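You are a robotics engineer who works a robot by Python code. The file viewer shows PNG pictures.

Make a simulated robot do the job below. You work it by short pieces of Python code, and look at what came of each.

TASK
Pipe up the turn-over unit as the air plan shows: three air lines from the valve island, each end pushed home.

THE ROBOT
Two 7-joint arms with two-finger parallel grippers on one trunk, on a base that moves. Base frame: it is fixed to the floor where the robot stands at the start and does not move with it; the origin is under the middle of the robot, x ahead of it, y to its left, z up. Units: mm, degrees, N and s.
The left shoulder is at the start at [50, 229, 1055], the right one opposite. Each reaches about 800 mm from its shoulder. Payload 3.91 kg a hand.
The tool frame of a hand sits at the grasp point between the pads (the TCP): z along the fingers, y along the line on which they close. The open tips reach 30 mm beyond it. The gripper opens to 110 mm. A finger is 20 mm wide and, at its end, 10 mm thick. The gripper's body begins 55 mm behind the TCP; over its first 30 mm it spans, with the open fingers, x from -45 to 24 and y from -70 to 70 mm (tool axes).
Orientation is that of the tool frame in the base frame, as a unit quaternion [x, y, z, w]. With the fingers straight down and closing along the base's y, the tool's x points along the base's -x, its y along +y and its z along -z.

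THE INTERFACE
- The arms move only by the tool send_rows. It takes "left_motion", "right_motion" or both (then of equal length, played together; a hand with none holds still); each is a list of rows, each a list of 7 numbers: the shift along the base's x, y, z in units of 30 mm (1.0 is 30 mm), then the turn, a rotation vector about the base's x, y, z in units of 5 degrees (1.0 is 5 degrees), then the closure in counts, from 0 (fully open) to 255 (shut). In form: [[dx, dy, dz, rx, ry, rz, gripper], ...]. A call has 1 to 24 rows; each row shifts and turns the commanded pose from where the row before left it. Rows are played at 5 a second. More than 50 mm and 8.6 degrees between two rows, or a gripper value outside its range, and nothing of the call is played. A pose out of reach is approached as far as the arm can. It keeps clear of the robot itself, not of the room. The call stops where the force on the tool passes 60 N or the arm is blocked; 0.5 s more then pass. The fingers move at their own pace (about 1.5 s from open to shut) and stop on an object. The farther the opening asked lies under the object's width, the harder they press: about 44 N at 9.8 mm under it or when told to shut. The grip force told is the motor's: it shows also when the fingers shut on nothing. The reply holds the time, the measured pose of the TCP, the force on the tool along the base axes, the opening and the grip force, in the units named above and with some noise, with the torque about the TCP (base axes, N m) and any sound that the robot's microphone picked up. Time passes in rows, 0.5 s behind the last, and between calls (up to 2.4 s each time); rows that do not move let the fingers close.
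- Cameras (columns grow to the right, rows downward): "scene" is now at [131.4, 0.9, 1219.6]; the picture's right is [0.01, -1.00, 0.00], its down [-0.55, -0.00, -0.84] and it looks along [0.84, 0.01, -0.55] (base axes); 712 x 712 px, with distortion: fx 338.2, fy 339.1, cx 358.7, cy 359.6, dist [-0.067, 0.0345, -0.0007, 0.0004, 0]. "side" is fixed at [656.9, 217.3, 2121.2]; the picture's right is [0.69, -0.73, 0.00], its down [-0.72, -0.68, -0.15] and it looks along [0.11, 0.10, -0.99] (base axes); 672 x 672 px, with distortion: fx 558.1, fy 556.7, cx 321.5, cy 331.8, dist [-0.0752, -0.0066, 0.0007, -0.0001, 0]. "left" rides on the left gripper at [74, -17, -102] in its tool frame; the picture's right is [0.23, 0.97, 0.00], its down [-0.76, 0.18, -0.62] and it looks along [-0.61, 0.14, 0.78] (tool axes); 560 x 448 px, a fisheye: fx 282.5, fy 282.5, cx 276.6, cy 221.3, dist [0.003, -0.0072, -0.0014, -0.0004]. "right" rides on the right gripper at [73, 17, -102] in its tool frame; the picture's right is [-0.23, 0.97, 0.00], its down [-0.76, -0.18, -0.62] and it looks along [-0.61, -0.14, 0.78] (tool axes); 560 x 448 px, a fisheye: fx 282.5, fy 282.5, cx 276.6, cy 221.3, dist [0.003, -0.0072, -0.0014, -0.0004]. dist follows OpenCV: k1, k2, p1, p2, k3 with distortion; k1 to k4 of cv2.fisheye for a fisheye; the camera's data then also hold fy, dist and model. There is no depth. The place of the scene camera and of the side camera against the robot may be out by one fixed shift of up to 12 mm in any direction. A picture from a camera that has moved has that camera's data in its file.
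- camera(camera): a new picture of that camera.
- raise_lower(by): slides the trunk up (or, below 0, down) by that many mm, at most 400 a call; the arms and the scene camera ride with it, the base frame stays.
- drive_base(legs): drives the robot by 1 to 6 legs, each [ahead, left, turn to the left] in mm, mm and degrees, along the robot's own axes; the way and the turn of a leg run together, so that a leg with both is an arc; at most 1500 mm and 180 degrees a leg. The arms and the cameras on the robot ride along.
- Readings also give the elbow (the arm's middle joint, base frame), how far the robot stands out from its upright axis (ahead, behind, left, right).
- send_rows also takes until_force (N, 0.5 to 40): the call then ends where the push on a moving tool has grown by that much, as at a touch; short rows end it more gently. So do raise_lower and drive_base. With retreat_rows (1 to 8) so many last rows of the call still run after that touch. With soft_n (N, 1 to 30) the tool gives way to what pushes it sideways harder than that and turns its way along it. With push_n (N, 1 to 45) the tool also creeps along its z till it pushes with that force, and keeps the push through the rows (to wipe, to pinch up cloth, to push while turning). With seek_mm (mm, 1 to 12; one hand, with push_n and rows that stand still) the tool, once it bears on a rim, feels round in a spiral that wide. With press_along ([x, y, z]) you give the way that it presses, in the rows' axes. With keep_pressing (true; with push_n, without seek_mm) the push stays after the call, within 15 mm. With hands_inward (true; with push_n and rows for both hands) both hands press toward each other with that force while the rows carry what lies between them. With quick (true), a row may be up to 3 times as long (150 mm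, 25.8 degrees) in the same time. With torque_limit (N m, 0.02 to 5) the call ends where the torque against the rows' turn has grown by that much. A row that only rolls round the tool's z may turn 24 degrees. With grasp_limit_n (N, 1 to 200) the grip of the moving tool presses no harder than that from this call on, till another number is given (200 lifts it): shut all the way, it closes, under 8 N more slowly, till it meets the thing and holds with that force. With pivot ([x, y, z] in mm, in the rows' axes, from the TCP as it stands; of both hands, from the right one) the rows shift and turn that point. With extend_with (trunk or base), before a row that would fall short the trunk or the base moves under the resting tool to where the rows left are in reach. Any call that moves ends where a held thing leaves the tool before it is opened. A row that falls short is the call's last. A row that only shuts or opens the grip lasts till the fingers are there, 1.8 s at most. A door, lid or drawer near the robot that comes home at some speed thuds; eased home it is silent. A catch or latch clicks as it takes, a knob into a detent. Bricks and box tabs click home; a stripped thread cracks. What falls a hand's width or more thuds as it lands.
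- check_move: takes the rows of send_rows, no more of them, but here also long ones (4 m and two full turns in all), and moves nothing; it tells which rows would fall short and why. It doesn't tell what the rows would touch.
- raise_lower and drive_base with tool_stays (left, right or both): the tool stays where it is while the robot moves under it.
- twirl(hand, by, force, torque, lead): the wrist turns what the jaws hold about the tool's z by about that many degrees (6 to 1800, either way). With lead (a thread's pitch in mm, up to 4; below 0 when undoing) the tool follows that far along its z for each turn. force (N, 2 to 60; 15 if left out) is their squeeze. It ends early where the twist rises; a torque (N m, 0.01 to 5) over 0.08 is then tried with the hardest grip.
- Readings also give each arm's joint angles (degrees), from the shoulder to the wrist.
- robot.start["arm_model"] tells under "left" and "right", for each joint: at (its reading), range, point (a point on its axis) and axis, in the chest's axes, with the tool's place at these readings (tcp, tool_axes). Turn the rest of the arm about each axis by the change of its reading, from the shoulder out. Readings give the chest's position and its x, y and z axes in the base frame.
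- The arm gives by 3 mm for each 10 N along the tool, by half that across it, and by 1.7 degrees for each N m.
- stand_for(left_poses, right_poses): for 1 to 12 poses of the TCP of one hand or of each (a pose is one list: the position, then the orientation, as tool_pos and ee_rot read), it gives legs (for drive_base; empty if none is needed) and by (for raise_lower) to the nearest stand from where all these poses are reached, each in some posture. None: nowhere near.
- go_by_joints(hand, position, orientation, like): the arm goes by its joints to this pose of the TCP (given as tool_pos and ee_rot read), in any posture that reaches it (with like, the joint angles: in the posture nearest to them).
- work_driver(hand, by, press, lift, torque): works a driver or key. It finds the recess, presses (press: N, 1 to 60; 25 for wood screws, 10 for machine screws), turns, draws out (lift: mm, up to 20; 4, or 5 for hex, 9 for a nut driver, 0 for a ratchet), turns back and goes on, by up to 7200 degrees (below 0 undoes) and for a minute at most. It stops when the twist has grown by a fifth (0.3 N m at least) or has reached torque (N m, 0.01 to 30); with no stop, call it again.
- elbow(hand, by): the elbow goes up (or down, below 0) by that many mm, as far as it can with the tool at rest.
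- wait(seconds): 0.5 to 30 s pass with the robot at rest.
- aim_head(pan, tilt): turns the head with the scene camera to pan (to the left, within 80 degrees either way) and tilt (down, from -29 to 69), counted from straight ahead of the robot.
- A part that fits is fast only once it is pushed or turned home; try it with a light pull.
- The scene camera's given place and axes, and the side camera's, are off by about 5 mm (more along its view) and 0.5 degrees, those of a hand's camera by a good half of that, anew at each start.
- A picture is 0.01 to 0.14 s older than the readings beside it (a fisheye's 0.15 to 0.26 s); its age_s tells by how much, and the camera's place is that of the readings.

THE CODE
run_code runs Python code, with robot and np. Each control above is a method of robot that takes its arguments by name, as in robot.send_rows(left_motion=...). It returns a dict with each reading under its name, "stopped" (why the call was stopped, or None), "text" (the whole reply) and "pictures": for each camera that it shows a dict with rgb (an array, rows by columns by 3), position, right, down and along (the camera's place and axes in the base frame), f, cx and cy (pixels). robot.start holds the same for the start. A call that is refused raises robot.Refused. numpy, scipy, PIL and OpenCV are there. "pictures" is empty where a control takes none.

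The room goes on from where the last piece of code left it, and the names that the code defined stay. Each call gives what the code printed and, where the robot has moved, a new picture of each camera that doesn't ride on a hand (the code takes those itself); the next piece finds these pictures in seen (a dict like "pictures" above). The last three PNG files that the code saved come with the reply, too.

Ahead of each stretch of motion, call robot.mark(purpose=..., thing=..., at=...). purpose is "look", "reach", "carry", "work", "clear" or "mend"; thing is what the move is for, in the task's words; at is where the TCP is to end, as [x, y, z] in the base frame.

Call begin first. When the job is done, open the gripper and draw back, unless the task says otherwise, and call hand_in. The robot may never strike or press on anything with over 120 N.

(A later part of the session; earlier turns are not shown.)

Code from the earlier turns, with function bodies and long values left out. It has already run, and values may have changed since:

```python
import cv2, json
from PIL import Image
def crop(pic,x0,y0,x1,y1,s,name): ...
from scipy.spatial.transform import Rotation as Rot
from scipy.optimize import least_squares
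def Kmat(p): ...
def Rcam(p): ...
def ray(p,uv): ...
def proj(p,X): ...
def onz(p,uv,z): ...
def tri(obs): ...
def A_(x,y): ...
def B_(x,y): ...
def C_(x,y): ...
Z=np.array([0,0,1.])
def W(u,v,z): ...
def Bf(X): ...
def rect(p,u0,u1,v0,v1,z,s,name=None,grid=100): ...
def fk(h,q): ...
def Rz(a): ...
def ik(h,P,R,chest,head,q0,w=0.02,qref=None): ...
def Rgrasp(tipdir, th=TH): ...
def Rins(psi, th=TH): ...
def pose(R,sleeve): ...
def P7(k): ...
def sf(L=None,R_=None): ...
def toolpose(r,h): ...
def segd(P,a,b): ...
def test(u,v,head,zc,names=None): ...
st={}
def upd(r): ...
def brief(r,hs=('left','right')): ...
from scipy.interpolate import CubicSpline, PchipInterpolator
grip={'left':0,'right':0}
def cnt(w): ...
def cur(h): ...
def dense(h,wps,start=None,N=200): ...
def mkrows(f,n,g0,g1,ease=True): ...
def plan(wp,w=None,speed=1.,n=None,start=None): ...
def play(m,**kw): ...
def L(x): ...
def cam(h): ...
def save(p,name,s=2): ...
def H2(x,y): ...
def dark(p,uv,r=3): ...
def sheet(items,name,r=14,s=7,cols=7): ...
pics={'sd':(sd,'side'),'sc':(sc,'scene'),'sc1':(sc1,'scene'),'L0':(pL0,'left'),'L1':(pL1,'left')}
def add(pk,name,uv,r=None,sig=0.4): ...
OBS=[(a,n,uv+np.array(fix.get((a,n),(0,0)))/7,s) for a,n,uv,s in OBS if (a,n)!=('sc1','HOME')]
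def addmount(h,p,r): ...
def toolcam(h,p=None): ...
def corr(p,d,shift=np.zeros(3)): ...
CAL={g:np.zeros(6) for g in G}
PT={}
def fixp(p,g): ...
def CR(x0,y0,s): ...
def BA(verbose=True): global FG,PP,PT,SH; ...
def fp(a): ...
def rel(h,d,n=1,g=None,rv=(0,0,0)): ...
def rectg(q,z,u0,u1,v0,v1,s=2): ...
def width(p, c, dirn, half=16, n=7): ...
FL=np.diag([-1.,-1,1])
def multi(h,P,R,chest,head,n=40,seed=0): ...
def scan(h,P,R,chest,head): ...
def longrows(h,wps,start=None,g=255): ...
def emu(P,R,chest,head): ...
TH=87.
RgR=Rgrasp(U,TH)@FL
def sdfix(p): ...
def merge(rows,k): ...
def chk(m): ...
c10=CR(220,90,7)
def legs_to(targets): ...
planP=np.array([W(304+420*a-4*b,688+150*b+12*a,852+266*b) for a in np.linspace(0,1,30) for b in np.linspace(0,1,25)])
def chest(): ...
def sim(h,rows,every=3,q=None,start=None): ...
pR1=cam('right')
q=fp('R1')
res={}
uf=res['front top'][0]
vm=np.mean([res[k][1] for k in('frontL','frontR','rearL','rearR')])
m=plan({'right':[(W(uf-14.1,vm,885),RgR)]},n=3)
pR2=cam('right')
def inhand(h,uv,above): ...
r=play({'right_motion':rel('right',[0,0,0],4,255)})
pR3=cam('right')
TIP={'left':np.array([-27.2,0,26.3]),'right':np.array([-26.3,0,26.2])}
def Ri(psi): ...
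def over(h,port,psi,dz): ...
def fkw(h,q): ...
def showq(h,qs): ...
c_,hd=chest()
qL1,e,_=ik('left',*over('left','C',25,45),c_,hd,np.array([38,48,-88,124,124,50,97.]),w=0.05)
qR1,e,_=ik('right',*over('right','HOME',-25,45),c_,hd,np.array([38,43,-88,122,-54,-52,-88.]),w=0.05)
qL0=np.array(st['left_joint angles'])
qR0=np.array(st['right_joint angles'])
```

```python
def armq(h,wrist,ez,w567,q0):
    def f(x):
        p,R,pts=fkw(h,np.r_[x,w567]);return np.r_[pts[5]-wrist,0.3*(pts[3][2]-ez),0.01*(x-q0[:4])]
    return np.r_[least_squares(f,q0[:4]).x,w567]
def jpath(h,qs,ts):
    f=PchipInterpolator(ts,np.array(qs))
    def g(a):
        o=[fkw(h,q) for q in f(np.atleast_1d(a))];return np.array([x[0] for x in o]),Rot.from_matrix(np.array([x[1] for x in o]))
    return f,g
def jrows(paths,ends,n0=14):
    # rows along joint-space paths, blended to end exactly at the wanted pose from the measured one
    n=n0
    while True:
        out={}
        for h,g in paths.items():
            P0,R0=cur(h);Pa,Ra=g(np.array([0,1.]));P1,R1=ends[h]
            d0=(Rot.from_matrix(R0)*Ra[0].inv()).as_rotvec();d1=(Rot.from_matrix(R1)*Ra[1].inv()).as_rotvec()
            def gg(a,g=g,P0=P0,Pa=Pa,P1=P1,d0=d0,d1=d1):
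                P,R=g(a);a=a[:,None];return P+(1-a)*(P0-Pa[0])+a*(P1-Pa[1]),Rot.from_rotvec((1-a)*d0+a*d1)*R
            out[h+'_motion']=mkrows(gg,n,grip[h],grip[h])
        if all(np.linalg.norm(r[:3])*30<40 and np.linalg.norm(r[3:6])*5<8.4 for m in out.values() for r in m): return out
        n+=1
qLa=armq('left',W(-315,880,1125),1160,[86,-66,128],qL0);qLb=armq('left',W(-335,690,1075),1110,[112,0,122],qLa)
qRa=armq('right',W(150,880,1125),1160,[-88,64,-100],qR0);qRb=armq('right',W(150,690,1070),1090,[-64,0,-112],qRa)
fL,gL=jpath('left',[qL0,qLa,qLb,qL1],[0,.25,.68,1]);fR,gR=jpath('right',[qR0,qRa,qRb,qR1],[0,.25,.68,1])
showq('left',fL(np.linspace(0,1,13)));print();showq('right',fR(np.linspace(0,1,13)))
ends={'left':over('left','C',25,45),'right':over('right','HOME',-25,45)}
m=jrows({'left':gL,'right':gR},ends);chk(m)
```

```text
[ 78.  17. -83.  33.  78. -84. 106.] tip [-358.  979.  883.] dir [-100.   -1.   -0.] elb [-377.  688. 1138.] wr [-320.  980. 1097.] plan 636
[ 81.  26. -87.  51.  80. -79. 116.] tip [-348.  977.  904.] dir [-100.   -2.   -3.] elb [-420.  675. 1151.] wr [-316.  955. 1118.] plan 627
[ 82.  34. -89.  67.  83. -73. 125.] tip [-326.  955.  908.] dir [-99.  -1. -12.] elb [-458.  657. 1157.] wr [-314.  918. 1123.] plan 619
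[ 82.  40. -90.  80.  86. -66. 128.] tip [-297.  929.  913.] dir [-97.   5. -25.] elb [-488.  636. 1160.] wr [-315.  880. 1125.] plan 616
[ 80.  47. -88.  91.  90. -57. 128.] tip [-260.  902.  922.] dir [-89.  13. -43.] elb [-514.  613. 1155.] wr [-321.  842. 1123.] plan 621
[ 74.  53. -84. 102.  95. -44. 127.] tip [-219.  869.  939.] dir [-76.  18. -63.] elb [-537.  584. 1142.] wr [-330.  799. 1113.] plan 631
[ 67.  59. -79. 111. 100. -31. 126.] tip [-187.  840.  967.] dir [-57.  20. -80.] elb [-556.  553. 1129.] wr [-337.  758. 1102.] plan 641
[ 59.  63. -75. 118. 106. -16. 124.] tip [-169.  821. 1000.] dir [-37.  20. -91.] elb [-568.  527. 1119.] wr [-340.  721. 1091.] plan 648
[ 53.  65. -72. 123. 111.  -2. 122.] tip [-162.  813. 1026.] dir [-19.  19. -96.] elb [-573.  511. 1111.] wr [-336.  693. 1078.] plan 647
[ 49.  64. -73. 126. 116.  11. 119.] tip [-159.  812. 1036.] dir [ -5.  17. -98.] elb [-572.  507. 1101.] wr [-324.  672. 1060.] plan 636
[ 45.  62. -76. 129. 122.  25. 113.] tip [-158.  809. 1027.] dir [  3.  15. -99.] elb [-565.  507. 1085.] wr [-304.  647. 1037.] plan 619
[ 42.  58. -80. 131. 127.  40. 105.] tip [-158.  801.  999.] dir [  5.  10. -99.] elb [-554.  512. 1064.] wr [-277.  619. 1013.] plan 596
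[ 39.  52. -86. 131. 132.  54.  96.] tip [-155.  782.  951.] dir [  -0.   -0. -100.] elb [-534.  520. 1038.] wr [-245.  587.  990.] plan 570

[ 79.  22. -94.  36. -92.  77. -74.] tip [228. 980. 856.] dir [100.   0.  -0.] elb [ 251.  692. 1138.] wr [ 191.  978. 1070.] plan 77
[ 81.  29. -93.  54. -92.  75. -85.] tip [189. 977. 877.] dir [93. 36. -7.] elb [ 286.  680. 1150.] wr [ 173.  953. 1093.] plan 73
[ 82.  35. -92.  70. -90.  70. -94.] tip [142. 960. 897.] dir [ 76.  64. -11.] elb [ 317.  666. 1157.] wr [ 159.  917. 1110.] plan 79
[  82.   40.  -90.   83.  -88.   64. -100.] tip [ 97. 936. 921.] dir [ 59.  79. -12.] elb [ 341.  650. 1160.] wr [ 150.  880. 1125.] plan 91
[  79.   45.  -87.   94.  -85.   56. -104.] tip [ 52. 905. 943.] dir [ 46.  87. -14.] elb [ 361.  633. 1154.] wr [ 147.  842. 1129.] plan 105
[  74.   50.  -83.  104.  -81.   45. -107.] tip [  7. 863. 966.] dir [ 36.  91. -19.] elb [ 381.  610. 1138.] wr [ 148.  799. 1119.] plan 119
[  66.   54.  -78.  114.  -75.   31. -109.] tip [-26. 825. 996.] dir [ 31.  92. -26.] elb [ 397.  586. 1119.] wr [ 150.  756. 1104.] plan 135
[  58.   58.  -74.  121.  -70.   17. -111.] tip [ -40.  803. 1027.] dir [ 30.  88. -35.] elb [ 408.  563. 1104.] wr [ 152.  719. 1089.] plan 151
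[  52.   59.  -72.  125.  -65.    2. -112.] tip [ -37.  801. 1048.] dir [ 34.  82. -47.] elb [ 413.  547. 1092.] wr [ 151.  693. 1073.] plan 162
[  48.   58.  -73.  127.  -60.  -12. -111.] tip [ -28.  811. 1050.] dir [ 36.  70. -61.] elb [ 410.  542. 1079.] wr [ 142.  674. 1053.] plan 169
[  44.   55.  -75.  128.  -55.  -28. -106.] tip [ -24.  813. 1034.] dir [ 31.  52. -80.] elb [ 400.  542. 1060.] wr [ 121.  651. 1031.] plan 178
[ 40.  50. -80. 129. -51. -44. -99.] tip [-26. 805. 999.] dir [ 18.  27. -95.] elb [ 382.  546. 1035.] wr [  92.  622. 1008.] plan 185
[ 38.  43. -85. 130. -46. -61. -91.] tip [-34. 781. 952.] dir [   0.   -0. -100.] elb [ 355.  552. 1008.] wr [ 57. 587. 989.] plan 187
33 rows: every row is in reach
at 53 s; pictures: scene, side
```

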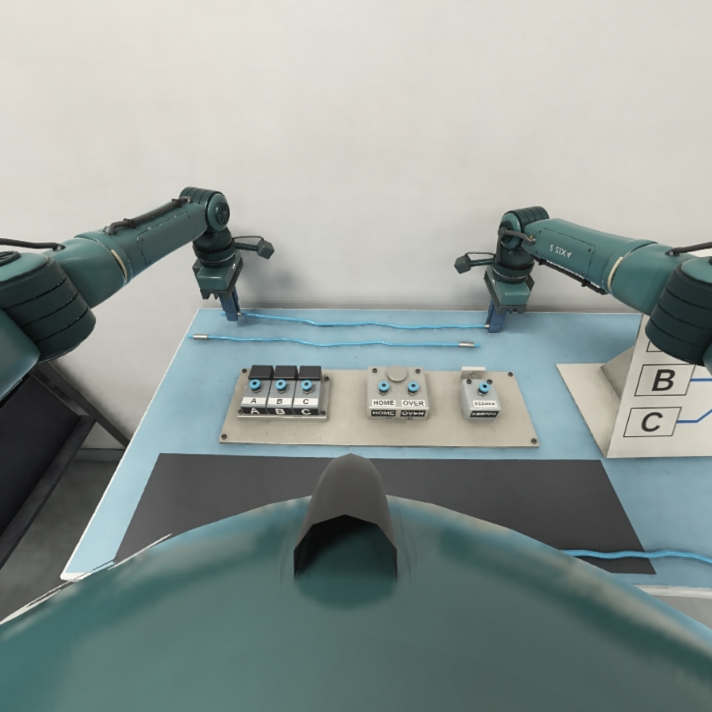

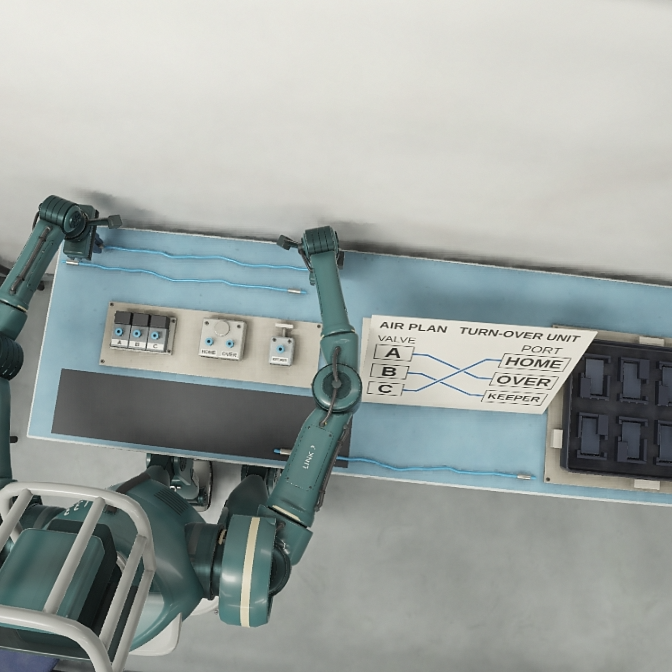

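```python
qLa=armq('left',W(-320,890,1135),1165,[86,-68,138],qL0);qLb=armq('left',W(-350,700,1065),1105,[112,0,140],qLa)
qRa=armq('right',W(170,890,1130),1160,[-90,66,-44],qR0);qRb=armq('right',W(165,700,1060),1090,[-66,0,-42],qRa)
fL,gL=jpath('left',[qL0,qLa,qLb,qL1],[0,.25,.66,1]);fR,gR=jpath('right',[qR0,qRa,qRb,qR1],[0,.25,.66,1])
showq('left',fL(np.linspace(0,1,13)));print();showq('right',fR(np.linspace(0,1,13)))
m=jrows({'left':gL,'right':gR},ends);chk(m)
print([round(np.linalg.norm(r[3:6])*5,1) for r in m['left_motion']])
```

```text
[ 78.  17. -83.  33.  78. -84. 106.] tip [-358.  979.  883.] dir [-100.   -1.   -0.] elb [-377.  688. 1138.] wr [-320.  980. 1097.] plan 636
[ 82.  25. -87.  50.  80. -80. 120.] tip [-352.  977.  911.] dir [-99. -11.  -2.] elb [-418.  677. 1155.] wr [-317.  958. 1126.] plan 629
[ 83.  33. -89.  65.  83. -75. 133.] tip [-334.  958.  918.] dir [-98. -17. -13.] elb [-454.  660. 1162.] wr [-317.  926. 1133.] plan 623
[ 83.  39. -90.  77.  86. -68. 138.] tip [-308.  934.  922.] dir [-95. -15. -27.] elb [-484.  640. 1165.] wr [-320.  890. 1135.] plan 622
[ 80.  46. -88.  88.  90. -58. 139.] tip [-273.  907.  924.] dir [-88.  -9. -46.] elb [-512.  615. 1156.] wr [-329.  852. 1127.] plan 629
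[ 72.  53. -82.  99.  95. -45. 139.] tip [-233.  876.  932.] dir [-72.  -8. -69.] elb [-538.  582. 1137.] wr [-343.  809. 1108.] plan 643
[ 63.  59. -76. 108. 101. -29. 140.] tip [-204.  850.  957.] dir [-47.  -8. -88.] elb [-558.  546. 1121.] wr [-354.  765. 1090.] plan 656
[ 54.  64. -71. 116. 107. -13. 140.] tip [-189.  834.  989.] dir [-21.  -9. -97.] elb [-570.  517. 1111.] wr [-357.  726. 1076.] plan 663
[ 49.  65. -69. 121. 112.   1. 140.] tip [-180.  828. 1016.] dir [   2.  -10. -100.] elb [-574.  503. 1104.] wr [-349.  698. 1064.] plan 657
[ 45.  64. -70. 125. 117.  15. 136.] tip [-173.  822. 1028.] dir [ 17.  -6. -98.] elb [-572.  500. 1095.] wr [-331.  674. 1049.] plan 642
[ 43.  62. -74. 128. 122.  28. 126.] tip [-168.  814. 1020.] dir [ 22.  -1. -98.] elb [-566.  501. 1081.] wr [-308.  647. 1030.] plan 622
[ 40.  58. -79. 130. 127.  41. 112.] tip [-164.  802.  993.] dir [ 16.   2. -99.] elb [-554.  508. 1061.] wr [-279.  618. 1010.] plan 598
[ 39.  52. -86. 131. 132.  54.  96.] tip [-155.  782.  951.] dir [  -0.   -0. -100.] elb [-534.  520. 1038.] wr [-245.  587.  990.] plan 570

[ 79.  22. -94.  36. -92.  77. -74.] tip [228. 980. 856.] dir [100.   0.  -0.] elb [ 251.  692. 1138.] wr [ 191.  978. 1070.] plan 77
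[ 81.  29. -93.  53. -92.  76. -60.] tip [203. 966. 877.] dir [99. -8. -8.] elb [ 288.  680. 1150.] wr [ 183.  956. 1094.] plan 68
[ 81.  36. -91.  67. -91.  71. -49.] tip [171. 947. 896.] dir [ 97. -14. -21.] elb [ 320.  664. 1156.] wr [ 176.  924. 1112.] plan 69
[ 82.  41. -89.  80. -90.  66. -44.] tip [136. 928. 918.] dir [ 93. -10. -34.] elb [ 345.  647. 1160.] wr [ 170.  890. 1130.] plan 79
[ 79.  46. -85.  91. -87.  58. -43.] tip [ 93. 902. 934.] dir [ 86.  -1. -51.] elb [ 367.  628. 1153.] wr [ 168.  853. 1132.] plan 91
[ 72.  52. -81. 102. -83.  45. -43.] tip [ 43. 864. 946.] dir [ 69.   2. -72.] elb [ 387.  603. 1134.] wr [ 169.  809. 1116.] plan 104
[ 63.  56. -76. 111. -77.  30. -42.] tip [  3. 827. 969.] dir [ 44.  -1. -90.] elb [ 403.  575. 1115.] wr [ 170.  765. 1094.] plan 120
[ 55.  59. -72. 118. -71.  14. -42.] tip [-18. 804. 997.] dir [ 17.  -7. -98.] elb [ 413.  551. 1100.] wr [ 170.  726. 1075.] plan 137
[ 49.  60. -71. 123. -66.  -1. -42.] tip [ -23.  802. 1020.] dir [ -6. -12. -99.] elb [ 417.  538. 1089.] wr [ 164.  698. 1059.] plan 151
[ 45.  59. -72. 125. -61. -15. -47.] tip [ -24.  806. 1029.] dir [-22. -10. -97.] elb [ 413.  535. 1076.] wr [ 150.  676. 1042.] plan 163
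[ 42.  56. -75. 128. -56. -30. -58.] tip [ -25.  808. 1020.] dir [-26.  -3. -96.] elb [ 402.  537. 1057.] wr [ 126.  651. 1023.] plan 176
[ 39.  50. -79. 129. -51. -45. -74.] tip [-27. 802. 993.] dir [-19.   2. -98.] elb [ 383.  543. 1034.] wr [  94.  621. 1004.] plan 185
[ 38.  43. -85. 130. -46. -61. -91.] tip [-34. 781. 952.] dir [   0.   -0. -100.] elb [ 355.  552. 1008.] wr [ 57. 587. 989.] plan 187
28 rows: every row is in reach
[np.float64(1.6), np.float64(3.2), np.float64(3.8), np.float64(3.7), np.float64(3.6), np.float64(3.7), np.float64(3.9), np.float64(4.5), np.float64(5.7), np.float64(6.7), np.float64(7.5), np.float64(8.0), np.float64(8.2), np.float64(8.2), np.float64(8.0), np.float64(7.6), np.float64(7.1), np.float64(6.5), np.float64(5.7), np.float64(4.7), np.float64(4.0), np.float64(3.6), np.float64(3.5), np.float64(3.7), np.float64(4.1), np.float64(4.7), np.float64(4.1), np.float64(2.2)]
at 53 s; pictures: scene, side
```

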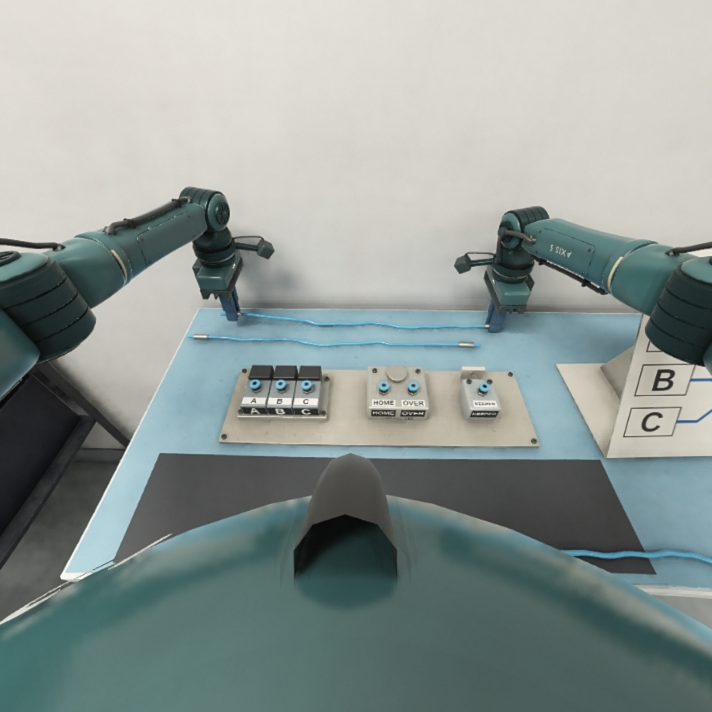

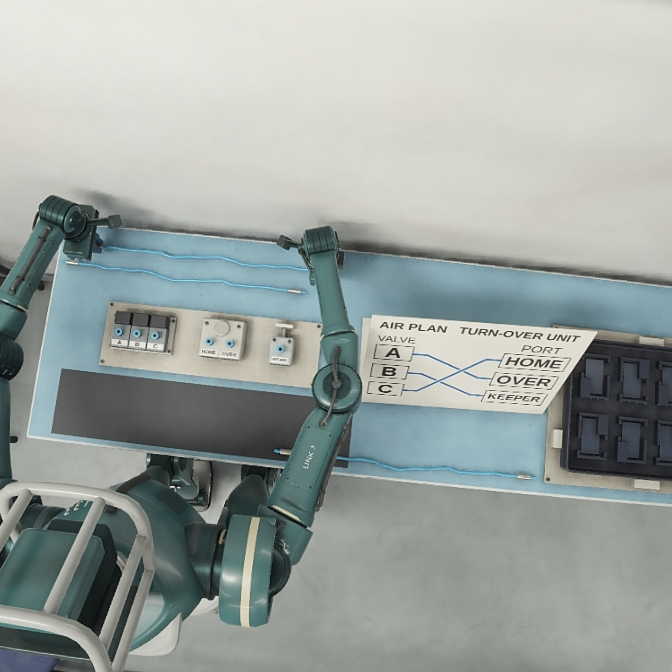

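```python
qRa=armq('right',W(145,890,1130),1165,[-90,66,-44],qR0)
fR,gR=jpath('right',[qR0,qRa,qRb,qR1],[0,.25,.66,1])
m=jrows({'left':gL,'right':gR},ends);n=len(m['left_motion']);k=n//2
robot.mark(purpose='carry',thing='first air line, to valve C and port HOME',at=L(ends['left'][0]))
r=play({a:b[:k] for a,b in m.items()});brief(r)
print(fL(0.5).round(0),fR(0.5).round(0))
pa=cam('left');pb=cam('right');addmount('left',pa,st);addmount('right',pb,st)
Image.fromarray(np.hstack([pa['rgb'],pb['rgb']])).save('a.png')
```

```text
t 56.1 stopped None
  left uvz [-209.1  841.6  993. ] F [-0.  -0.4 -0.4] w 10.1 gf 44.3 q [ 52.  57. -62. 108.  95. -36. 142.] elb [-554.  537. 1093.]
  right uvz [  4.3 816.  997.4] F [ 0.2  0.4 -0.6] w 10.4 gf 44.4 q [ 62.  55. -76. 111. -78.  30. -42.] elb [ 401.  579. 1108.]
[ 63.  59. -76. 108. 101. -29. 140.] [ 64.  55. -77. 111. -77.  30. -42.]
at 57 s; pictures: scene, side, a.png
```

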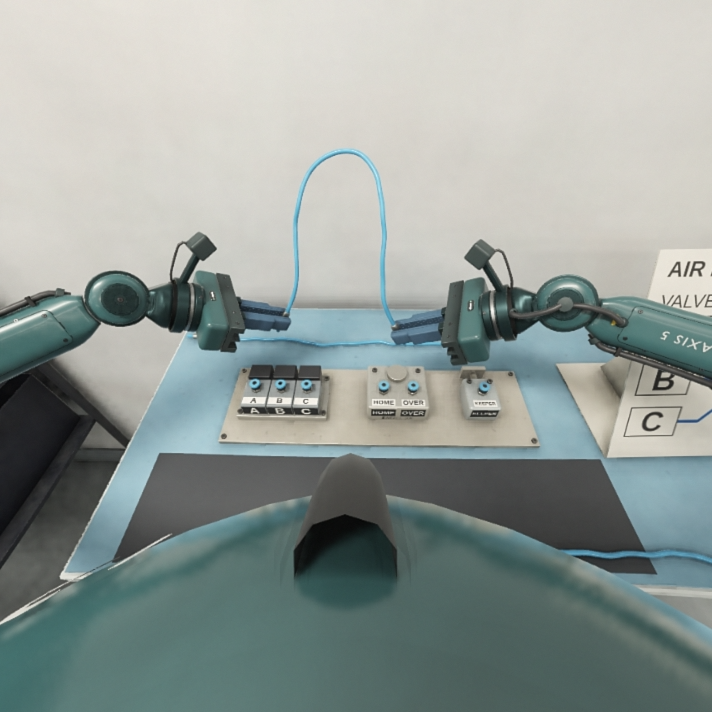

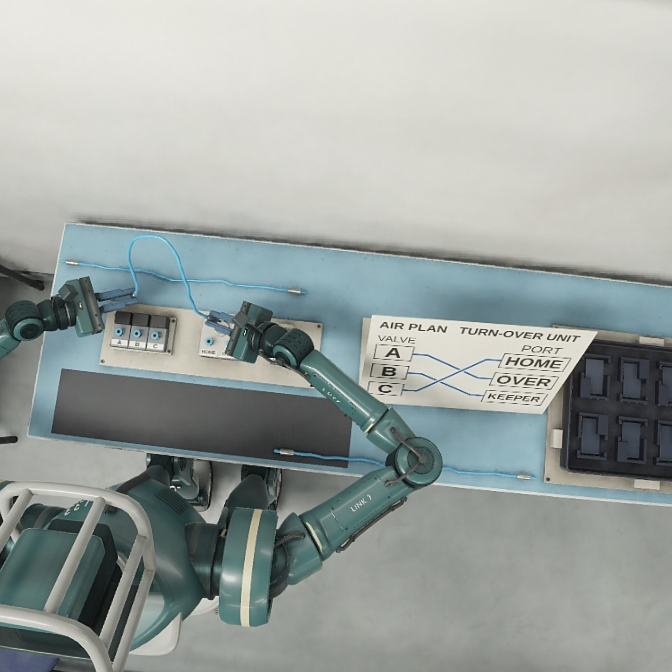

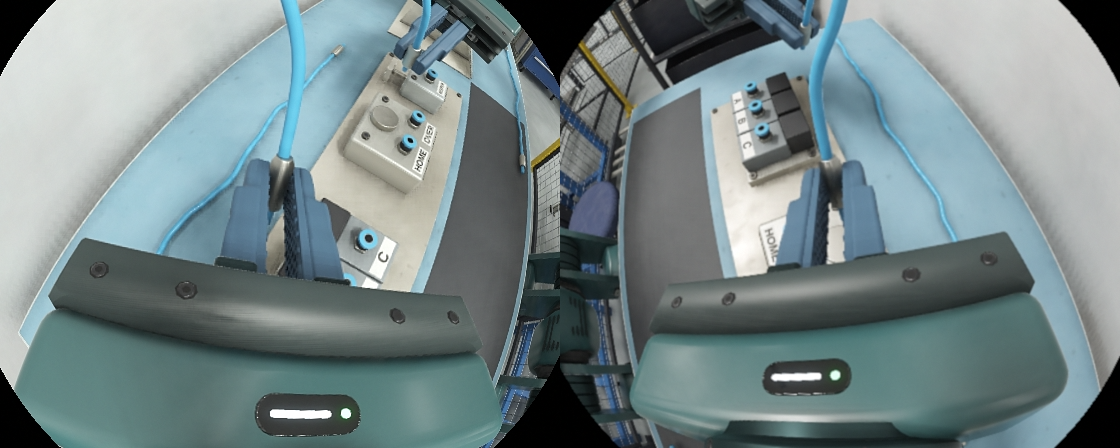

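```python
pM1,pM2=pa,pb
qL0=np.array(st['left_joint angles']);qR0=np.array(st['right_joint angles'])
qL1,e,_=ik('left',*ends['left'],*chest(),np.array([30,50,-77,130,128,50,100.]),w=0.05)
qLb=armq('left',W(-350,700,1055),1072,[108,0,138],qL0);qRb=armq('right',W(165,700,1055),1082,[-66,0,-46],qR0)
fL,gL=jpath('left',[qL0,qLb,qL1],[0,.38,1]);fR,gR=jpath('right',[qR0,qRb,qR1],[0,.35,1])
showq('left',fL(np.linspace(0,1,7)));showq('right',fR(np.linspace(0,1,7)))
m=jrows({'left':gL,'right':gR},ends,16)
if chk(m):
    r=play(m);brief(r)
    pa=cam('left');pb=cam('right');addmount('left',pa,st);addmount('right',pb,st);save(pa,'a.png');save(pb,'b.png')
```

```text
[ 52.  57. -62. 108.  95. -36. 142.] tip [-203.  852.  957.] dir [-47.  -9. -88.] elb [-552.  540. 1090.] wr [-354.  766. 1090.] plan 656
[ 42.  60. -57. 114. 101. -20. 141.] tip [-192.  843.  983.] dir [-22.  -8. -97.] elb [-562.  511. 1079.] wr [-359.  734. 1070.] plan 664
[ 36.  62. -55. 119. 106.  -4. 139.] tip [-186.  838. 1011.] dir [  -0.   -4. -100.] elb [-566.  494. 1073.] wr [-353.  705. 1056.] plan 660
[ 34.  62. -55. 123. 112.  11. 134.] tip [-184.  841. 1046.] dir [ 17.   3. -98.] elb [-565.  491. 1069.] wr [-338.  687. 1052.] plan 647
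[ 33.  60. -60. 126. 119.  25. 124.] tip [-181.  836. 1048.] dir [ 23.  10. -97.] elb [-560.  492. 1059.] wr [-314.  663. 1038.] plan 626
[ 33.  57. -68. 129. 125.  38. 110.] tip [-173.  820. 1014.] dir [ 18.  10. -98.] elb [-550.  497. 1044.] wr [-282.  631. 1015.] plan 599
[ 33.  52. -79. 132. 132.  51.  92.] tip [-155.  782.  951.] dir [  -0.   -0. -100.] elb [-532.  505. 1024.] wr [-245.  587.  990.] plan 570
[ 62.  55. -76. 111. -78.  30. -42.] tip [ -4. 823. 963.] dir [ 45.  -1. -89.] elb [ 399.  580. 1109.] wr [ 164.  766. 1089.] plan 120
[ 53.  58. -71. 118. -72.  16. -43.] tip [-17. 807. 990.] dir [ 20.  -6. -98.] elb [ 412.  554. 1094.] wr [ 170.  731. 1071.] plan 133
[ 47.  60. -69. 122. -67.   1. -46.] tip [ -23.  803. 1014.] dir [  -1.   -8. -100.] elb [ 416.  538. 1083.] wr [ 166.  702. 1056.] plan 147
[ 43.  59. -69. 125. -61. -14. -51.] tip [ -20.  812. 1029.] dir [-17.  -5. -98.] elb [ 413.  533. 1072.] wr [ 153.  681. 1042.] plan 159
[ 40.  56. -72. 127. -56. -29. -61.] tip [ -19.  815. 1024.] dir [-24.   1. -97.] elb [ 404.  535. 1055.] wr [ 130.  656. 1025.] plan 173
[ 38.  51. -77. 129. -51. -45. -74.] tip [-21. 808. 996.] dir [-18.   3. -98.] elb [ 385.  542. 1033.] wr [  98.  626. 1006.] plan 183
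[ 38.  43. -85. 130. -46. -61. -91.] tip [-33. 784. 951.] dir [   0.   -0. -100.] elb [ 355.  554. 1007.] wr [ 58. 589. 989.] plan 185
16 rows: every row is in reach
t 61.4 stopped None
  left uvz [-168.3  759.5  979. ] F [-0.7 -0.7 -0.7] w 10.0 gf 43.8 q [ 34.  53. -80. 131. 132.  51.  93.] elb [-534.  510. 1030.]
  right uvz [-22.2 756.8 982.4] F [ 0.4  0.4 -0.3] w 10.4 gf 43.7 q [ 42.  44. -90. 130. -45. -63. -89.] elb [ 357.  563. 1022.]
at 62 s; pictures: scene, side, a.png, b.png
```

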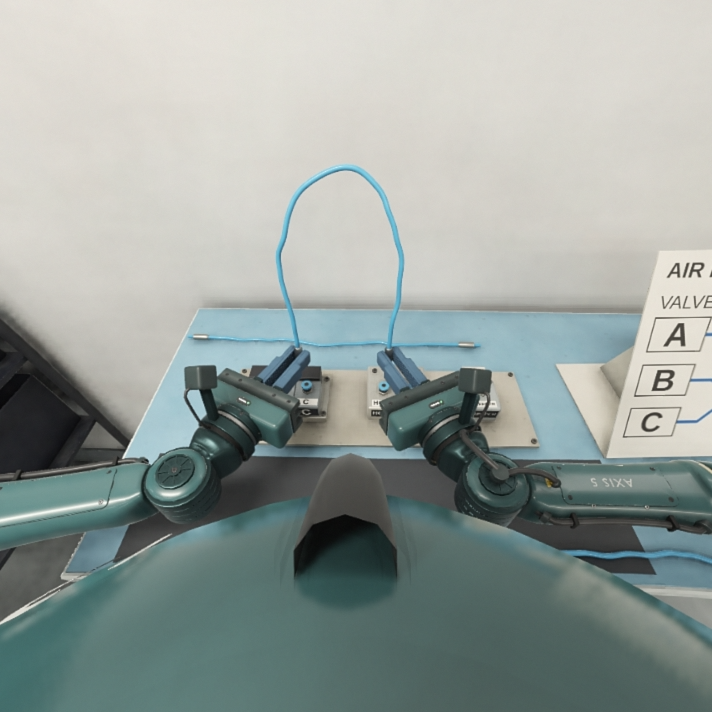

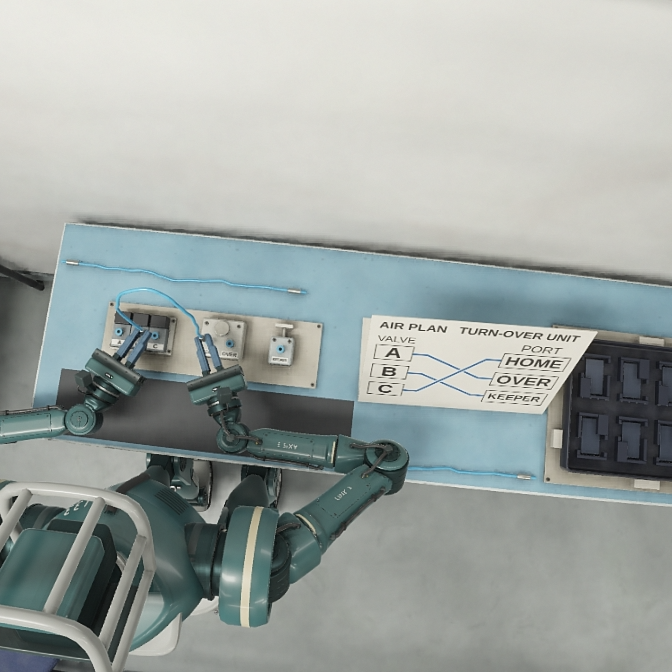

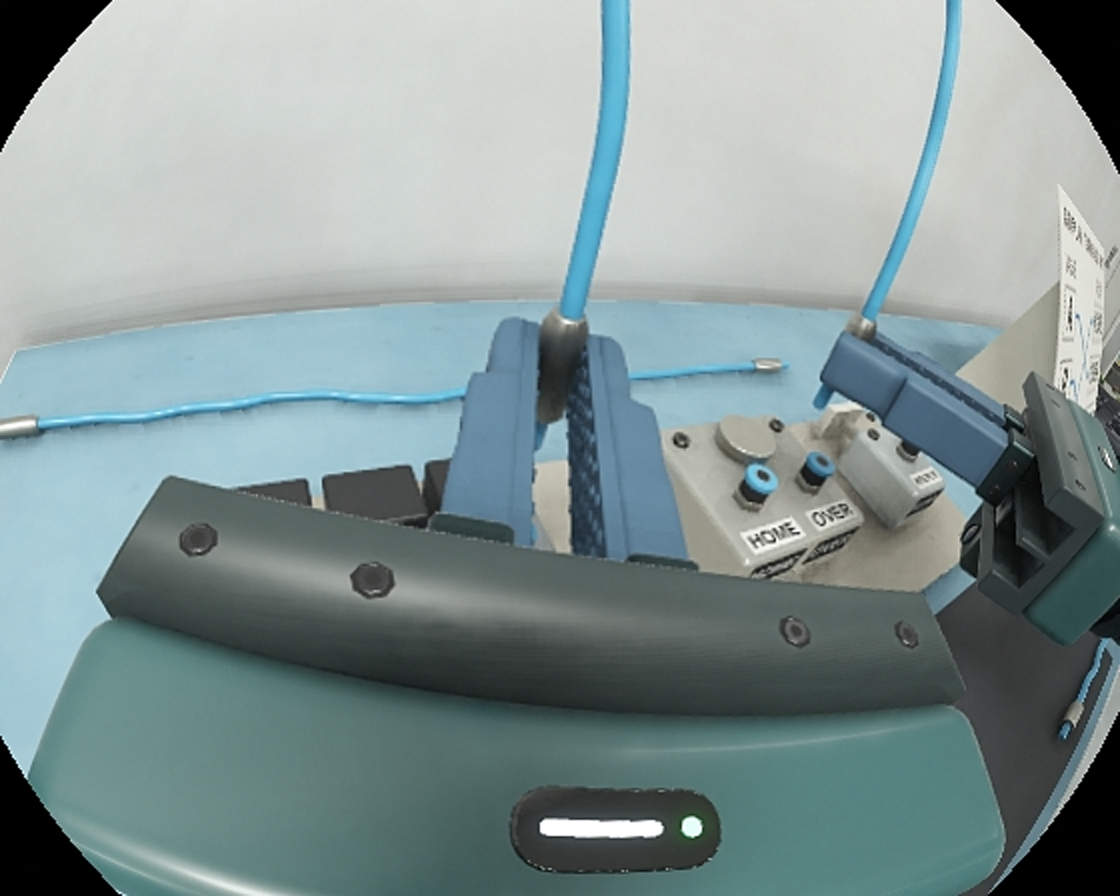

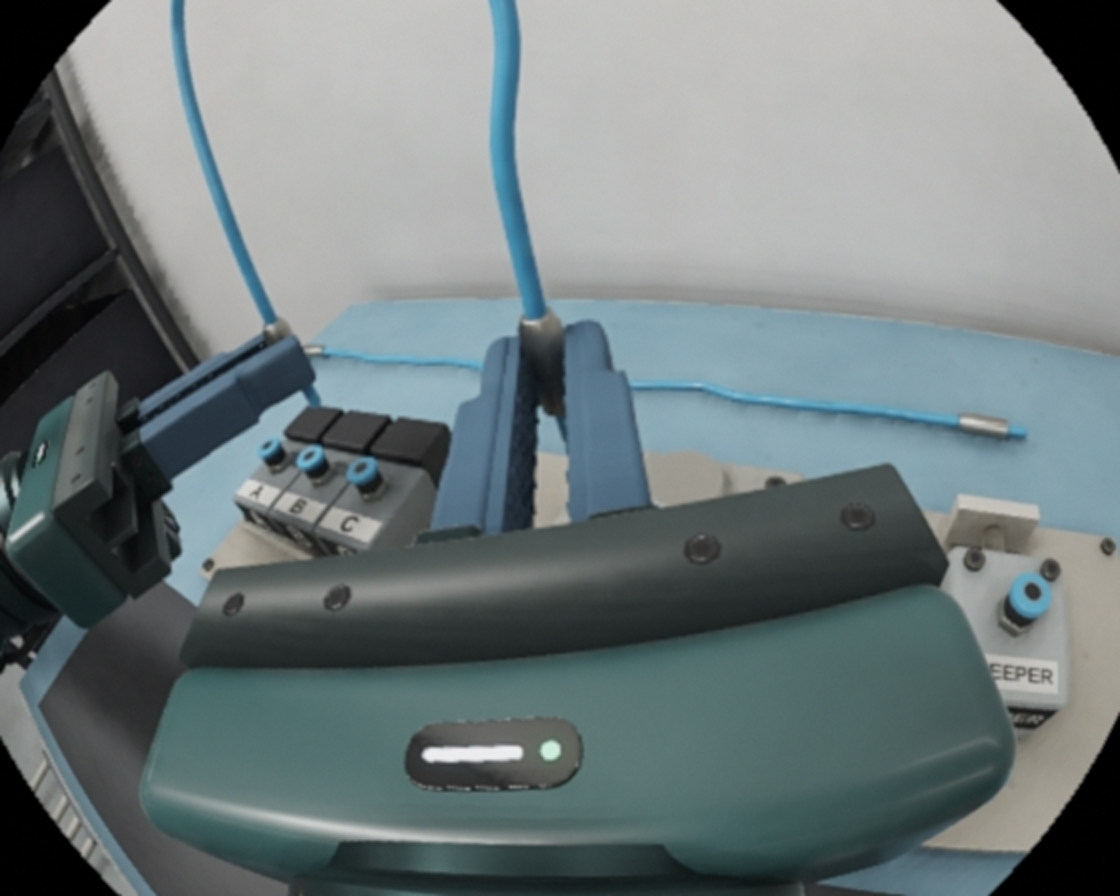

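```python
pics['M1']=(pM1,'left');pics['M2']=(pM2,'right');pics['N1']=(pa,'left');pics['N2']=(pb,'right');stN=dict(st)
def auto(pk,names,r=3.0,sig=0.5):
    q=fixp(*pics[pk]);out=[]
    for n in names:
        uv0=proj(q,PT[n]);d=np.linalg.norm(PT[n]-q['position']);rr=max(2.0,4.5*282/d*0.8)
        uv=dark(pics[pk][0],uv0,rr);OBS.append((pk,n,uv,sig));out.append((pics[pk][0],uv,pk+' '+n+' %.1f'%np.linalg.norm(uv-uv0)))
    return out
it=auto('M1',['C','HOME','OVER'])+auto('M2',['A','B','C'])+auto('N1',['HOME','OVER'])+auto('N2',['A','B','C','KEEPER'])
sheet(it,'a.png',r=14,s=7,cols=6)
crop(pa,360,140,480,280,8,'b.png');crop(pb,100,140,220,280,8,'c.png')
```

```text
at 62 s; pictures: a.png, b.png, c.png
```

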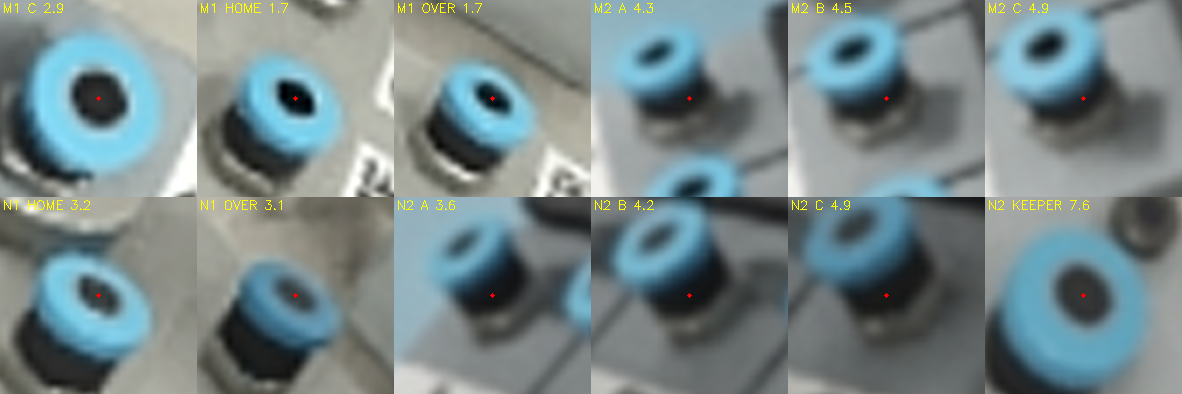

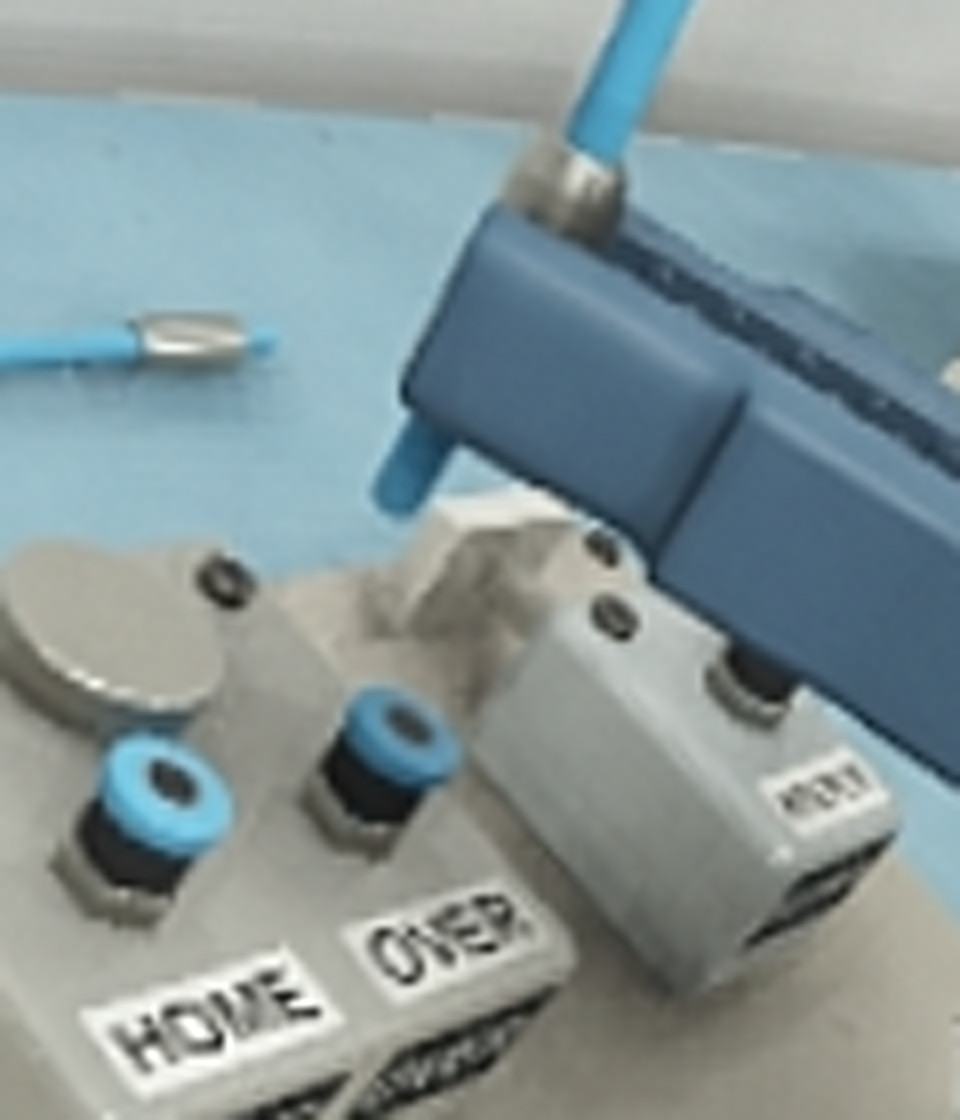

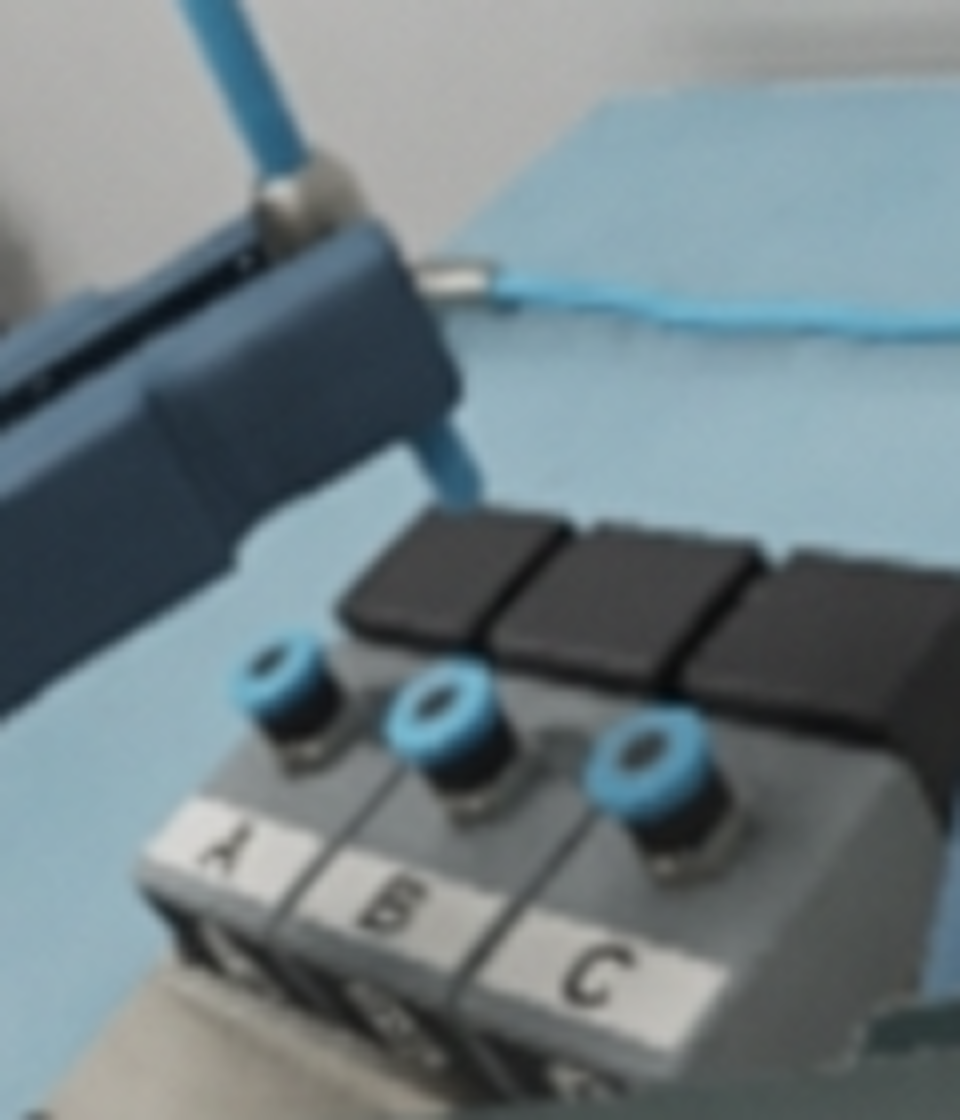

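```python
fix={('M2','A'):(-33,-45),('M2','B'):(-34,-51),('M2','C'):(-39,-54)}
cN2=CR(100,140,8);cN1=CR(360,140,8)
new={('N2','A'):cN2(268,663),('N2','B'):cN2(435,704),('N2','C'):cN2(645,752)}
OBS=[(a,n,np.array(new.get((a,n),uv))+np.array(fix.get((a,n),(0,0)))/7,s) for a,n,uv,s in OBS]
add('N2','ks1',H2(974,559),None,.7);add('N2','ks2',H2(1050,568),None,.7);add('N2','sBR',H2(1107,546),None,.7);add('N2','sFL',H2(208,566),None,.9)
add('N1','us2',cN1(226,580),None,.6);add('N1','us1',H2(680,440),None,.6);add('N1','ks1',cN1(614,616),None,.6);add('N1','ks2',cN1(603,546),None,.6)
BA()
with np.printoptions(precision=2): print({k:PP[k] for k in('M1','M2','N1','N2','R0','R1')})
for h,o,c in(('left','N2',cN2),('right','N1',cN1)):
    T,R=toolpose(stN,h);X=T+R@TIP[h];uv=proj(fp(o),X)
    print(h,Bf(X),'pred crop',(uv-np.array(c(0,0)))*8, 'axis',Bf(R@np.array([-.9986,0,.052]))*100)
    X=T+R@(TIP[h]+np.array([43.,0,-2.2]));print('   rear',(proj(fp(o),X)-np.array(c(0,0)))*8)
```

```text
cost 132.907383694673 SH [-1.59 -6.27 -6.35] fg [-0.53  0.6  -0.81]
side [-0.33  0.62 -0.68 -0.14 -0.02  0.  ]
scene [ 0.14  3.43  0.7  -0.09  0.11  0.26]
left [-0.51 -0.82  4.07  0.12  0.26 -0.2 ]
right [ 1.59  0.24 -7.65 -0.14 -0.11 -0.04]
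{'sd': 0.09, 'sc': 1.08, 'sc1': 0.17, 'L0': 0.43, 'L1': 0.49, 'L2': 0.26, 'L3': 0.23, 'L5': 0.33, 'L6': 0.25, 'sc2': 0.2, 'R0': 0.1, 'L10': 0.03, 'R1': 0.46, 'M1': 0.16, 'M2': 0.2, 'N1': 3.99, 'N2': 0.2, 'fleft': 0.43, 'fright': 0.37}
A [-236.2  782.   909.1]; B [-195.1  781.8  909.5]; C [-154.4  781.7  909.4]; HOME [-33.5 781.2 909.3]; KEEPER [124.8 780.9 908.2]; OVER [ 12.7 781.2 908.8]; ks1 [107.8 801.8 894.4]; ks2 [141.6 802.1 894.6]; sBL [-282.1  849.6  858.3]; sBR [201.6 847.3 858.5]; sFL [-282.9  715.5  858.2]; sFR [201.  713.5 858.5]; t1 [165.5 924.9 857. ]; t2 [183.2 984.6 859. ]; us1 [-46.2 823.5 894.1]; us2 [ 26.1 823.  894.5]; vs1 [-128.6  823.7  871.2]; vs2 [-127.5  753.5  873.5]; 
{'M1': array([ 0.22,  0.01, -0.1 , -0.  , -0.  , -0.03]), 'M2': array([ 0.62,  1.05,  0.5 , -0.07,  0.04, -0.01]), 'N1': array([-0.7 , -0.37,  0.05,  0.  ,  0.  ,  0.05]), 'N2': array([ 0.13,  1.63, -0.32, -0.04,  0.03,  0.03]), 'R0': array([-1.96, -0.35, -0.23,  0.04, -0.13,  0.04]), 'R1': array([-0.12,  2.23,  0.02, -0.08, -0.01, -0.07])}
left [-158.   782.   950.3] pred crop [465.6 485.7] axis [  -0.9   -0.4 -100. ]
   rear [286.1 160.4]
right [-32.8 779.  954.6] pred crop [381.6 483.6] axis [   0.3   -0.7 -100. ]
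   rear [581.6 127. ]
at 62 s; pictures: none, as the robot has not moved
```

```python
q=fp('N1')
bad=[]
for a,n,uv,s in OBS:
    if a=='N1':
        e=proj(q,PT[n])-uv;print(n,e)
        if np.linalg.norm(e)>3: bad.append((a,n))
OBS=[o for o in OBS if (o[0],o[1]) not in bad]
BA()
with np.printoptions(precision=2): print({k:PP[k][:3] for k in('M1','M2','N1','N2','R0','R1')})
for h,o,c in(('left','N2',cN2),('right','N1',cN1)):
    # tool pose from the hand's own camera, fitted to the scene
    own=fp('N1' if h=='left' else 'N2');tc=fixp(toolcam(h),h);R=Rcam(own)@Rcam(tc).T;T=own['position']-R@tc['position']
    X=T+R@TIP[h];print(h,'by camera',Bf(T),'reading',Bf(stN[h+'_tool_pos']),'tip',Bf(X),'pred crop',(proj(fp(o),X)-np.array(c(0,0)))*8)
```

```text
HOME [-0.1 -0.1]
OVER [-0.4 -0.1]
us2 [-0.  -0.3]
us1 [-0.1 -0.3]
ks1 [-0.4 -0.3]
ks2 [12.7  5.5]
cost 78.06906492555446 SH [-1.81 -5.78 -6.28] fg [-0.54  0.57 -0.83]
side [-0.26  0.61 -1.05 -0.16 -0.    0.04]
scene [ 0.29  3.34  0.58 -0.12  0.14  0.3 ]
left [-0.26 -0.68  4.16  0.17  0.18 -0.21]
right [ 1.59  0.32 -7.62 -0.11 -0.11 -0.  ]
{'sd': 0.08, 'sc': 1.08, 'sc1': 0.17, 'L0': 0.41, 'L1': 0.46, 'L2': 0.25, 'L3': 0.23, 'L5': 0.35, 'L6': 0.27, 'sc2': 0.2, 'R0': 0.09, 'L10': 0.03, 'R1': 0.46, 'M1': 0.13, 'M2': 0.19, 'N1': 0.13, 'N2': 0.21, 'fleft': 0.42, 'fright': 0.38}
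A [-236.3  782.1  909.3]; B [-195.3  781.9  909.6]; C [-154.5  781.8  909.5]; HOME [-33.6 781.3 909.3]; KEEPER [124.8 780.8 908.1]; OVER [ 12.5 781.3 908.8]; ks1 [107.7 801.8 894.4]; ks2 [141.5 801.8 894.5]; sBL [-282.2  849.8  858.3]; sBR [201.6 847.1 858.4]; sFL [-283.   715.7  858.4]; sFR [200.9 713.4 858.4]; t1 [165.5 924.9 857. ]; t2 [183.2 984.6 858.8]; us1 [-46.3 823.6 894.1]; us2 [ 26.  823.1 894.5]; vs1 [-128.7  823.8  871.3]; vs2 [-127.7  753.5  873.7]; 
{'M1': array([ 0.27,  0.07, -0.12]), 'M2': array([0.63, 0.98, 0.48]), 'N1': array([-0.54, -0.3 ,  0.22]), 'N2': array([ 0.09,  1.61, -0.37]), 'R0': array([-1.86, -0.3 , -0.3 ]), 'R1': array([-0.14,  2.28, -0.02])}
left by camera [-166.4  759.3  977.4] reading [-168.3  759.5  979. ] tip [-156.   781.6  948.7] pred crop [481.6 501.3]
right by camera [-21.1 755.6 980.8] reading [-22.2 756.8 982.4] tip [-31.7 777.8 953. ] pred crop [390.4 503.4]
at 62 s; pictures: none, as the robot has not moved
```

```python
def rel2(dl,dr,n,gl=None,gr=None): return {'left_motion':rel('left',W(*dl),n,gl),'right_motion':rel('right',W(*dr),n,gr)}
r=play(rel2((2.3,.5,-33),(-1.4,3,-37.5),4));brief(r)
def look(tag,boxL=(340,170,460,290),boxR=(110,170,230,290)):
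    global pa,pb
    pa=cam('left');pb=cam('right');addmount('left',pa,st);addmount('right',pb,st)
    pics[tag+'l']=(pa,'left');pics[tag+'r']=(pb,'right')
    def cr(p,b,s): return cv2.resize(p['rgb'][b[1]:b[3],b[0]:b[2]],None,fx=s,fy=s,interpolation=cv2.INTER_CUBIC)
    Image.fromarray(np.hstack([cr(pb,boxR,6),cr(pa,boxL,6)])).save('b.png')
    Image.fromarray(np.hstack([cr(pa,(240,180,320,270),8),cr(pb,(240,180,320,270),8)])).save('a.png')
look('O')
```

```text
t 63.4 stopped None
  left uvz [-165.7  761.5  944.8] F [ 0.4  1.1 -0.4] w 10.0 gf 43.8 q [ 32.  51. -82. 126. 126.  50.  98.] elb [-528.  505. 1017.]
  right uvz [-25.2 759.9 942.4] F [-0.2 -0.2 -0.7] w 10.4 gf 43.8 q [ 38.  42. -90. 124. -52. -61. -84.] elb [ 350.  555. 1006.]
at 64 s; pictures: scene, side, b.png, a.png
```

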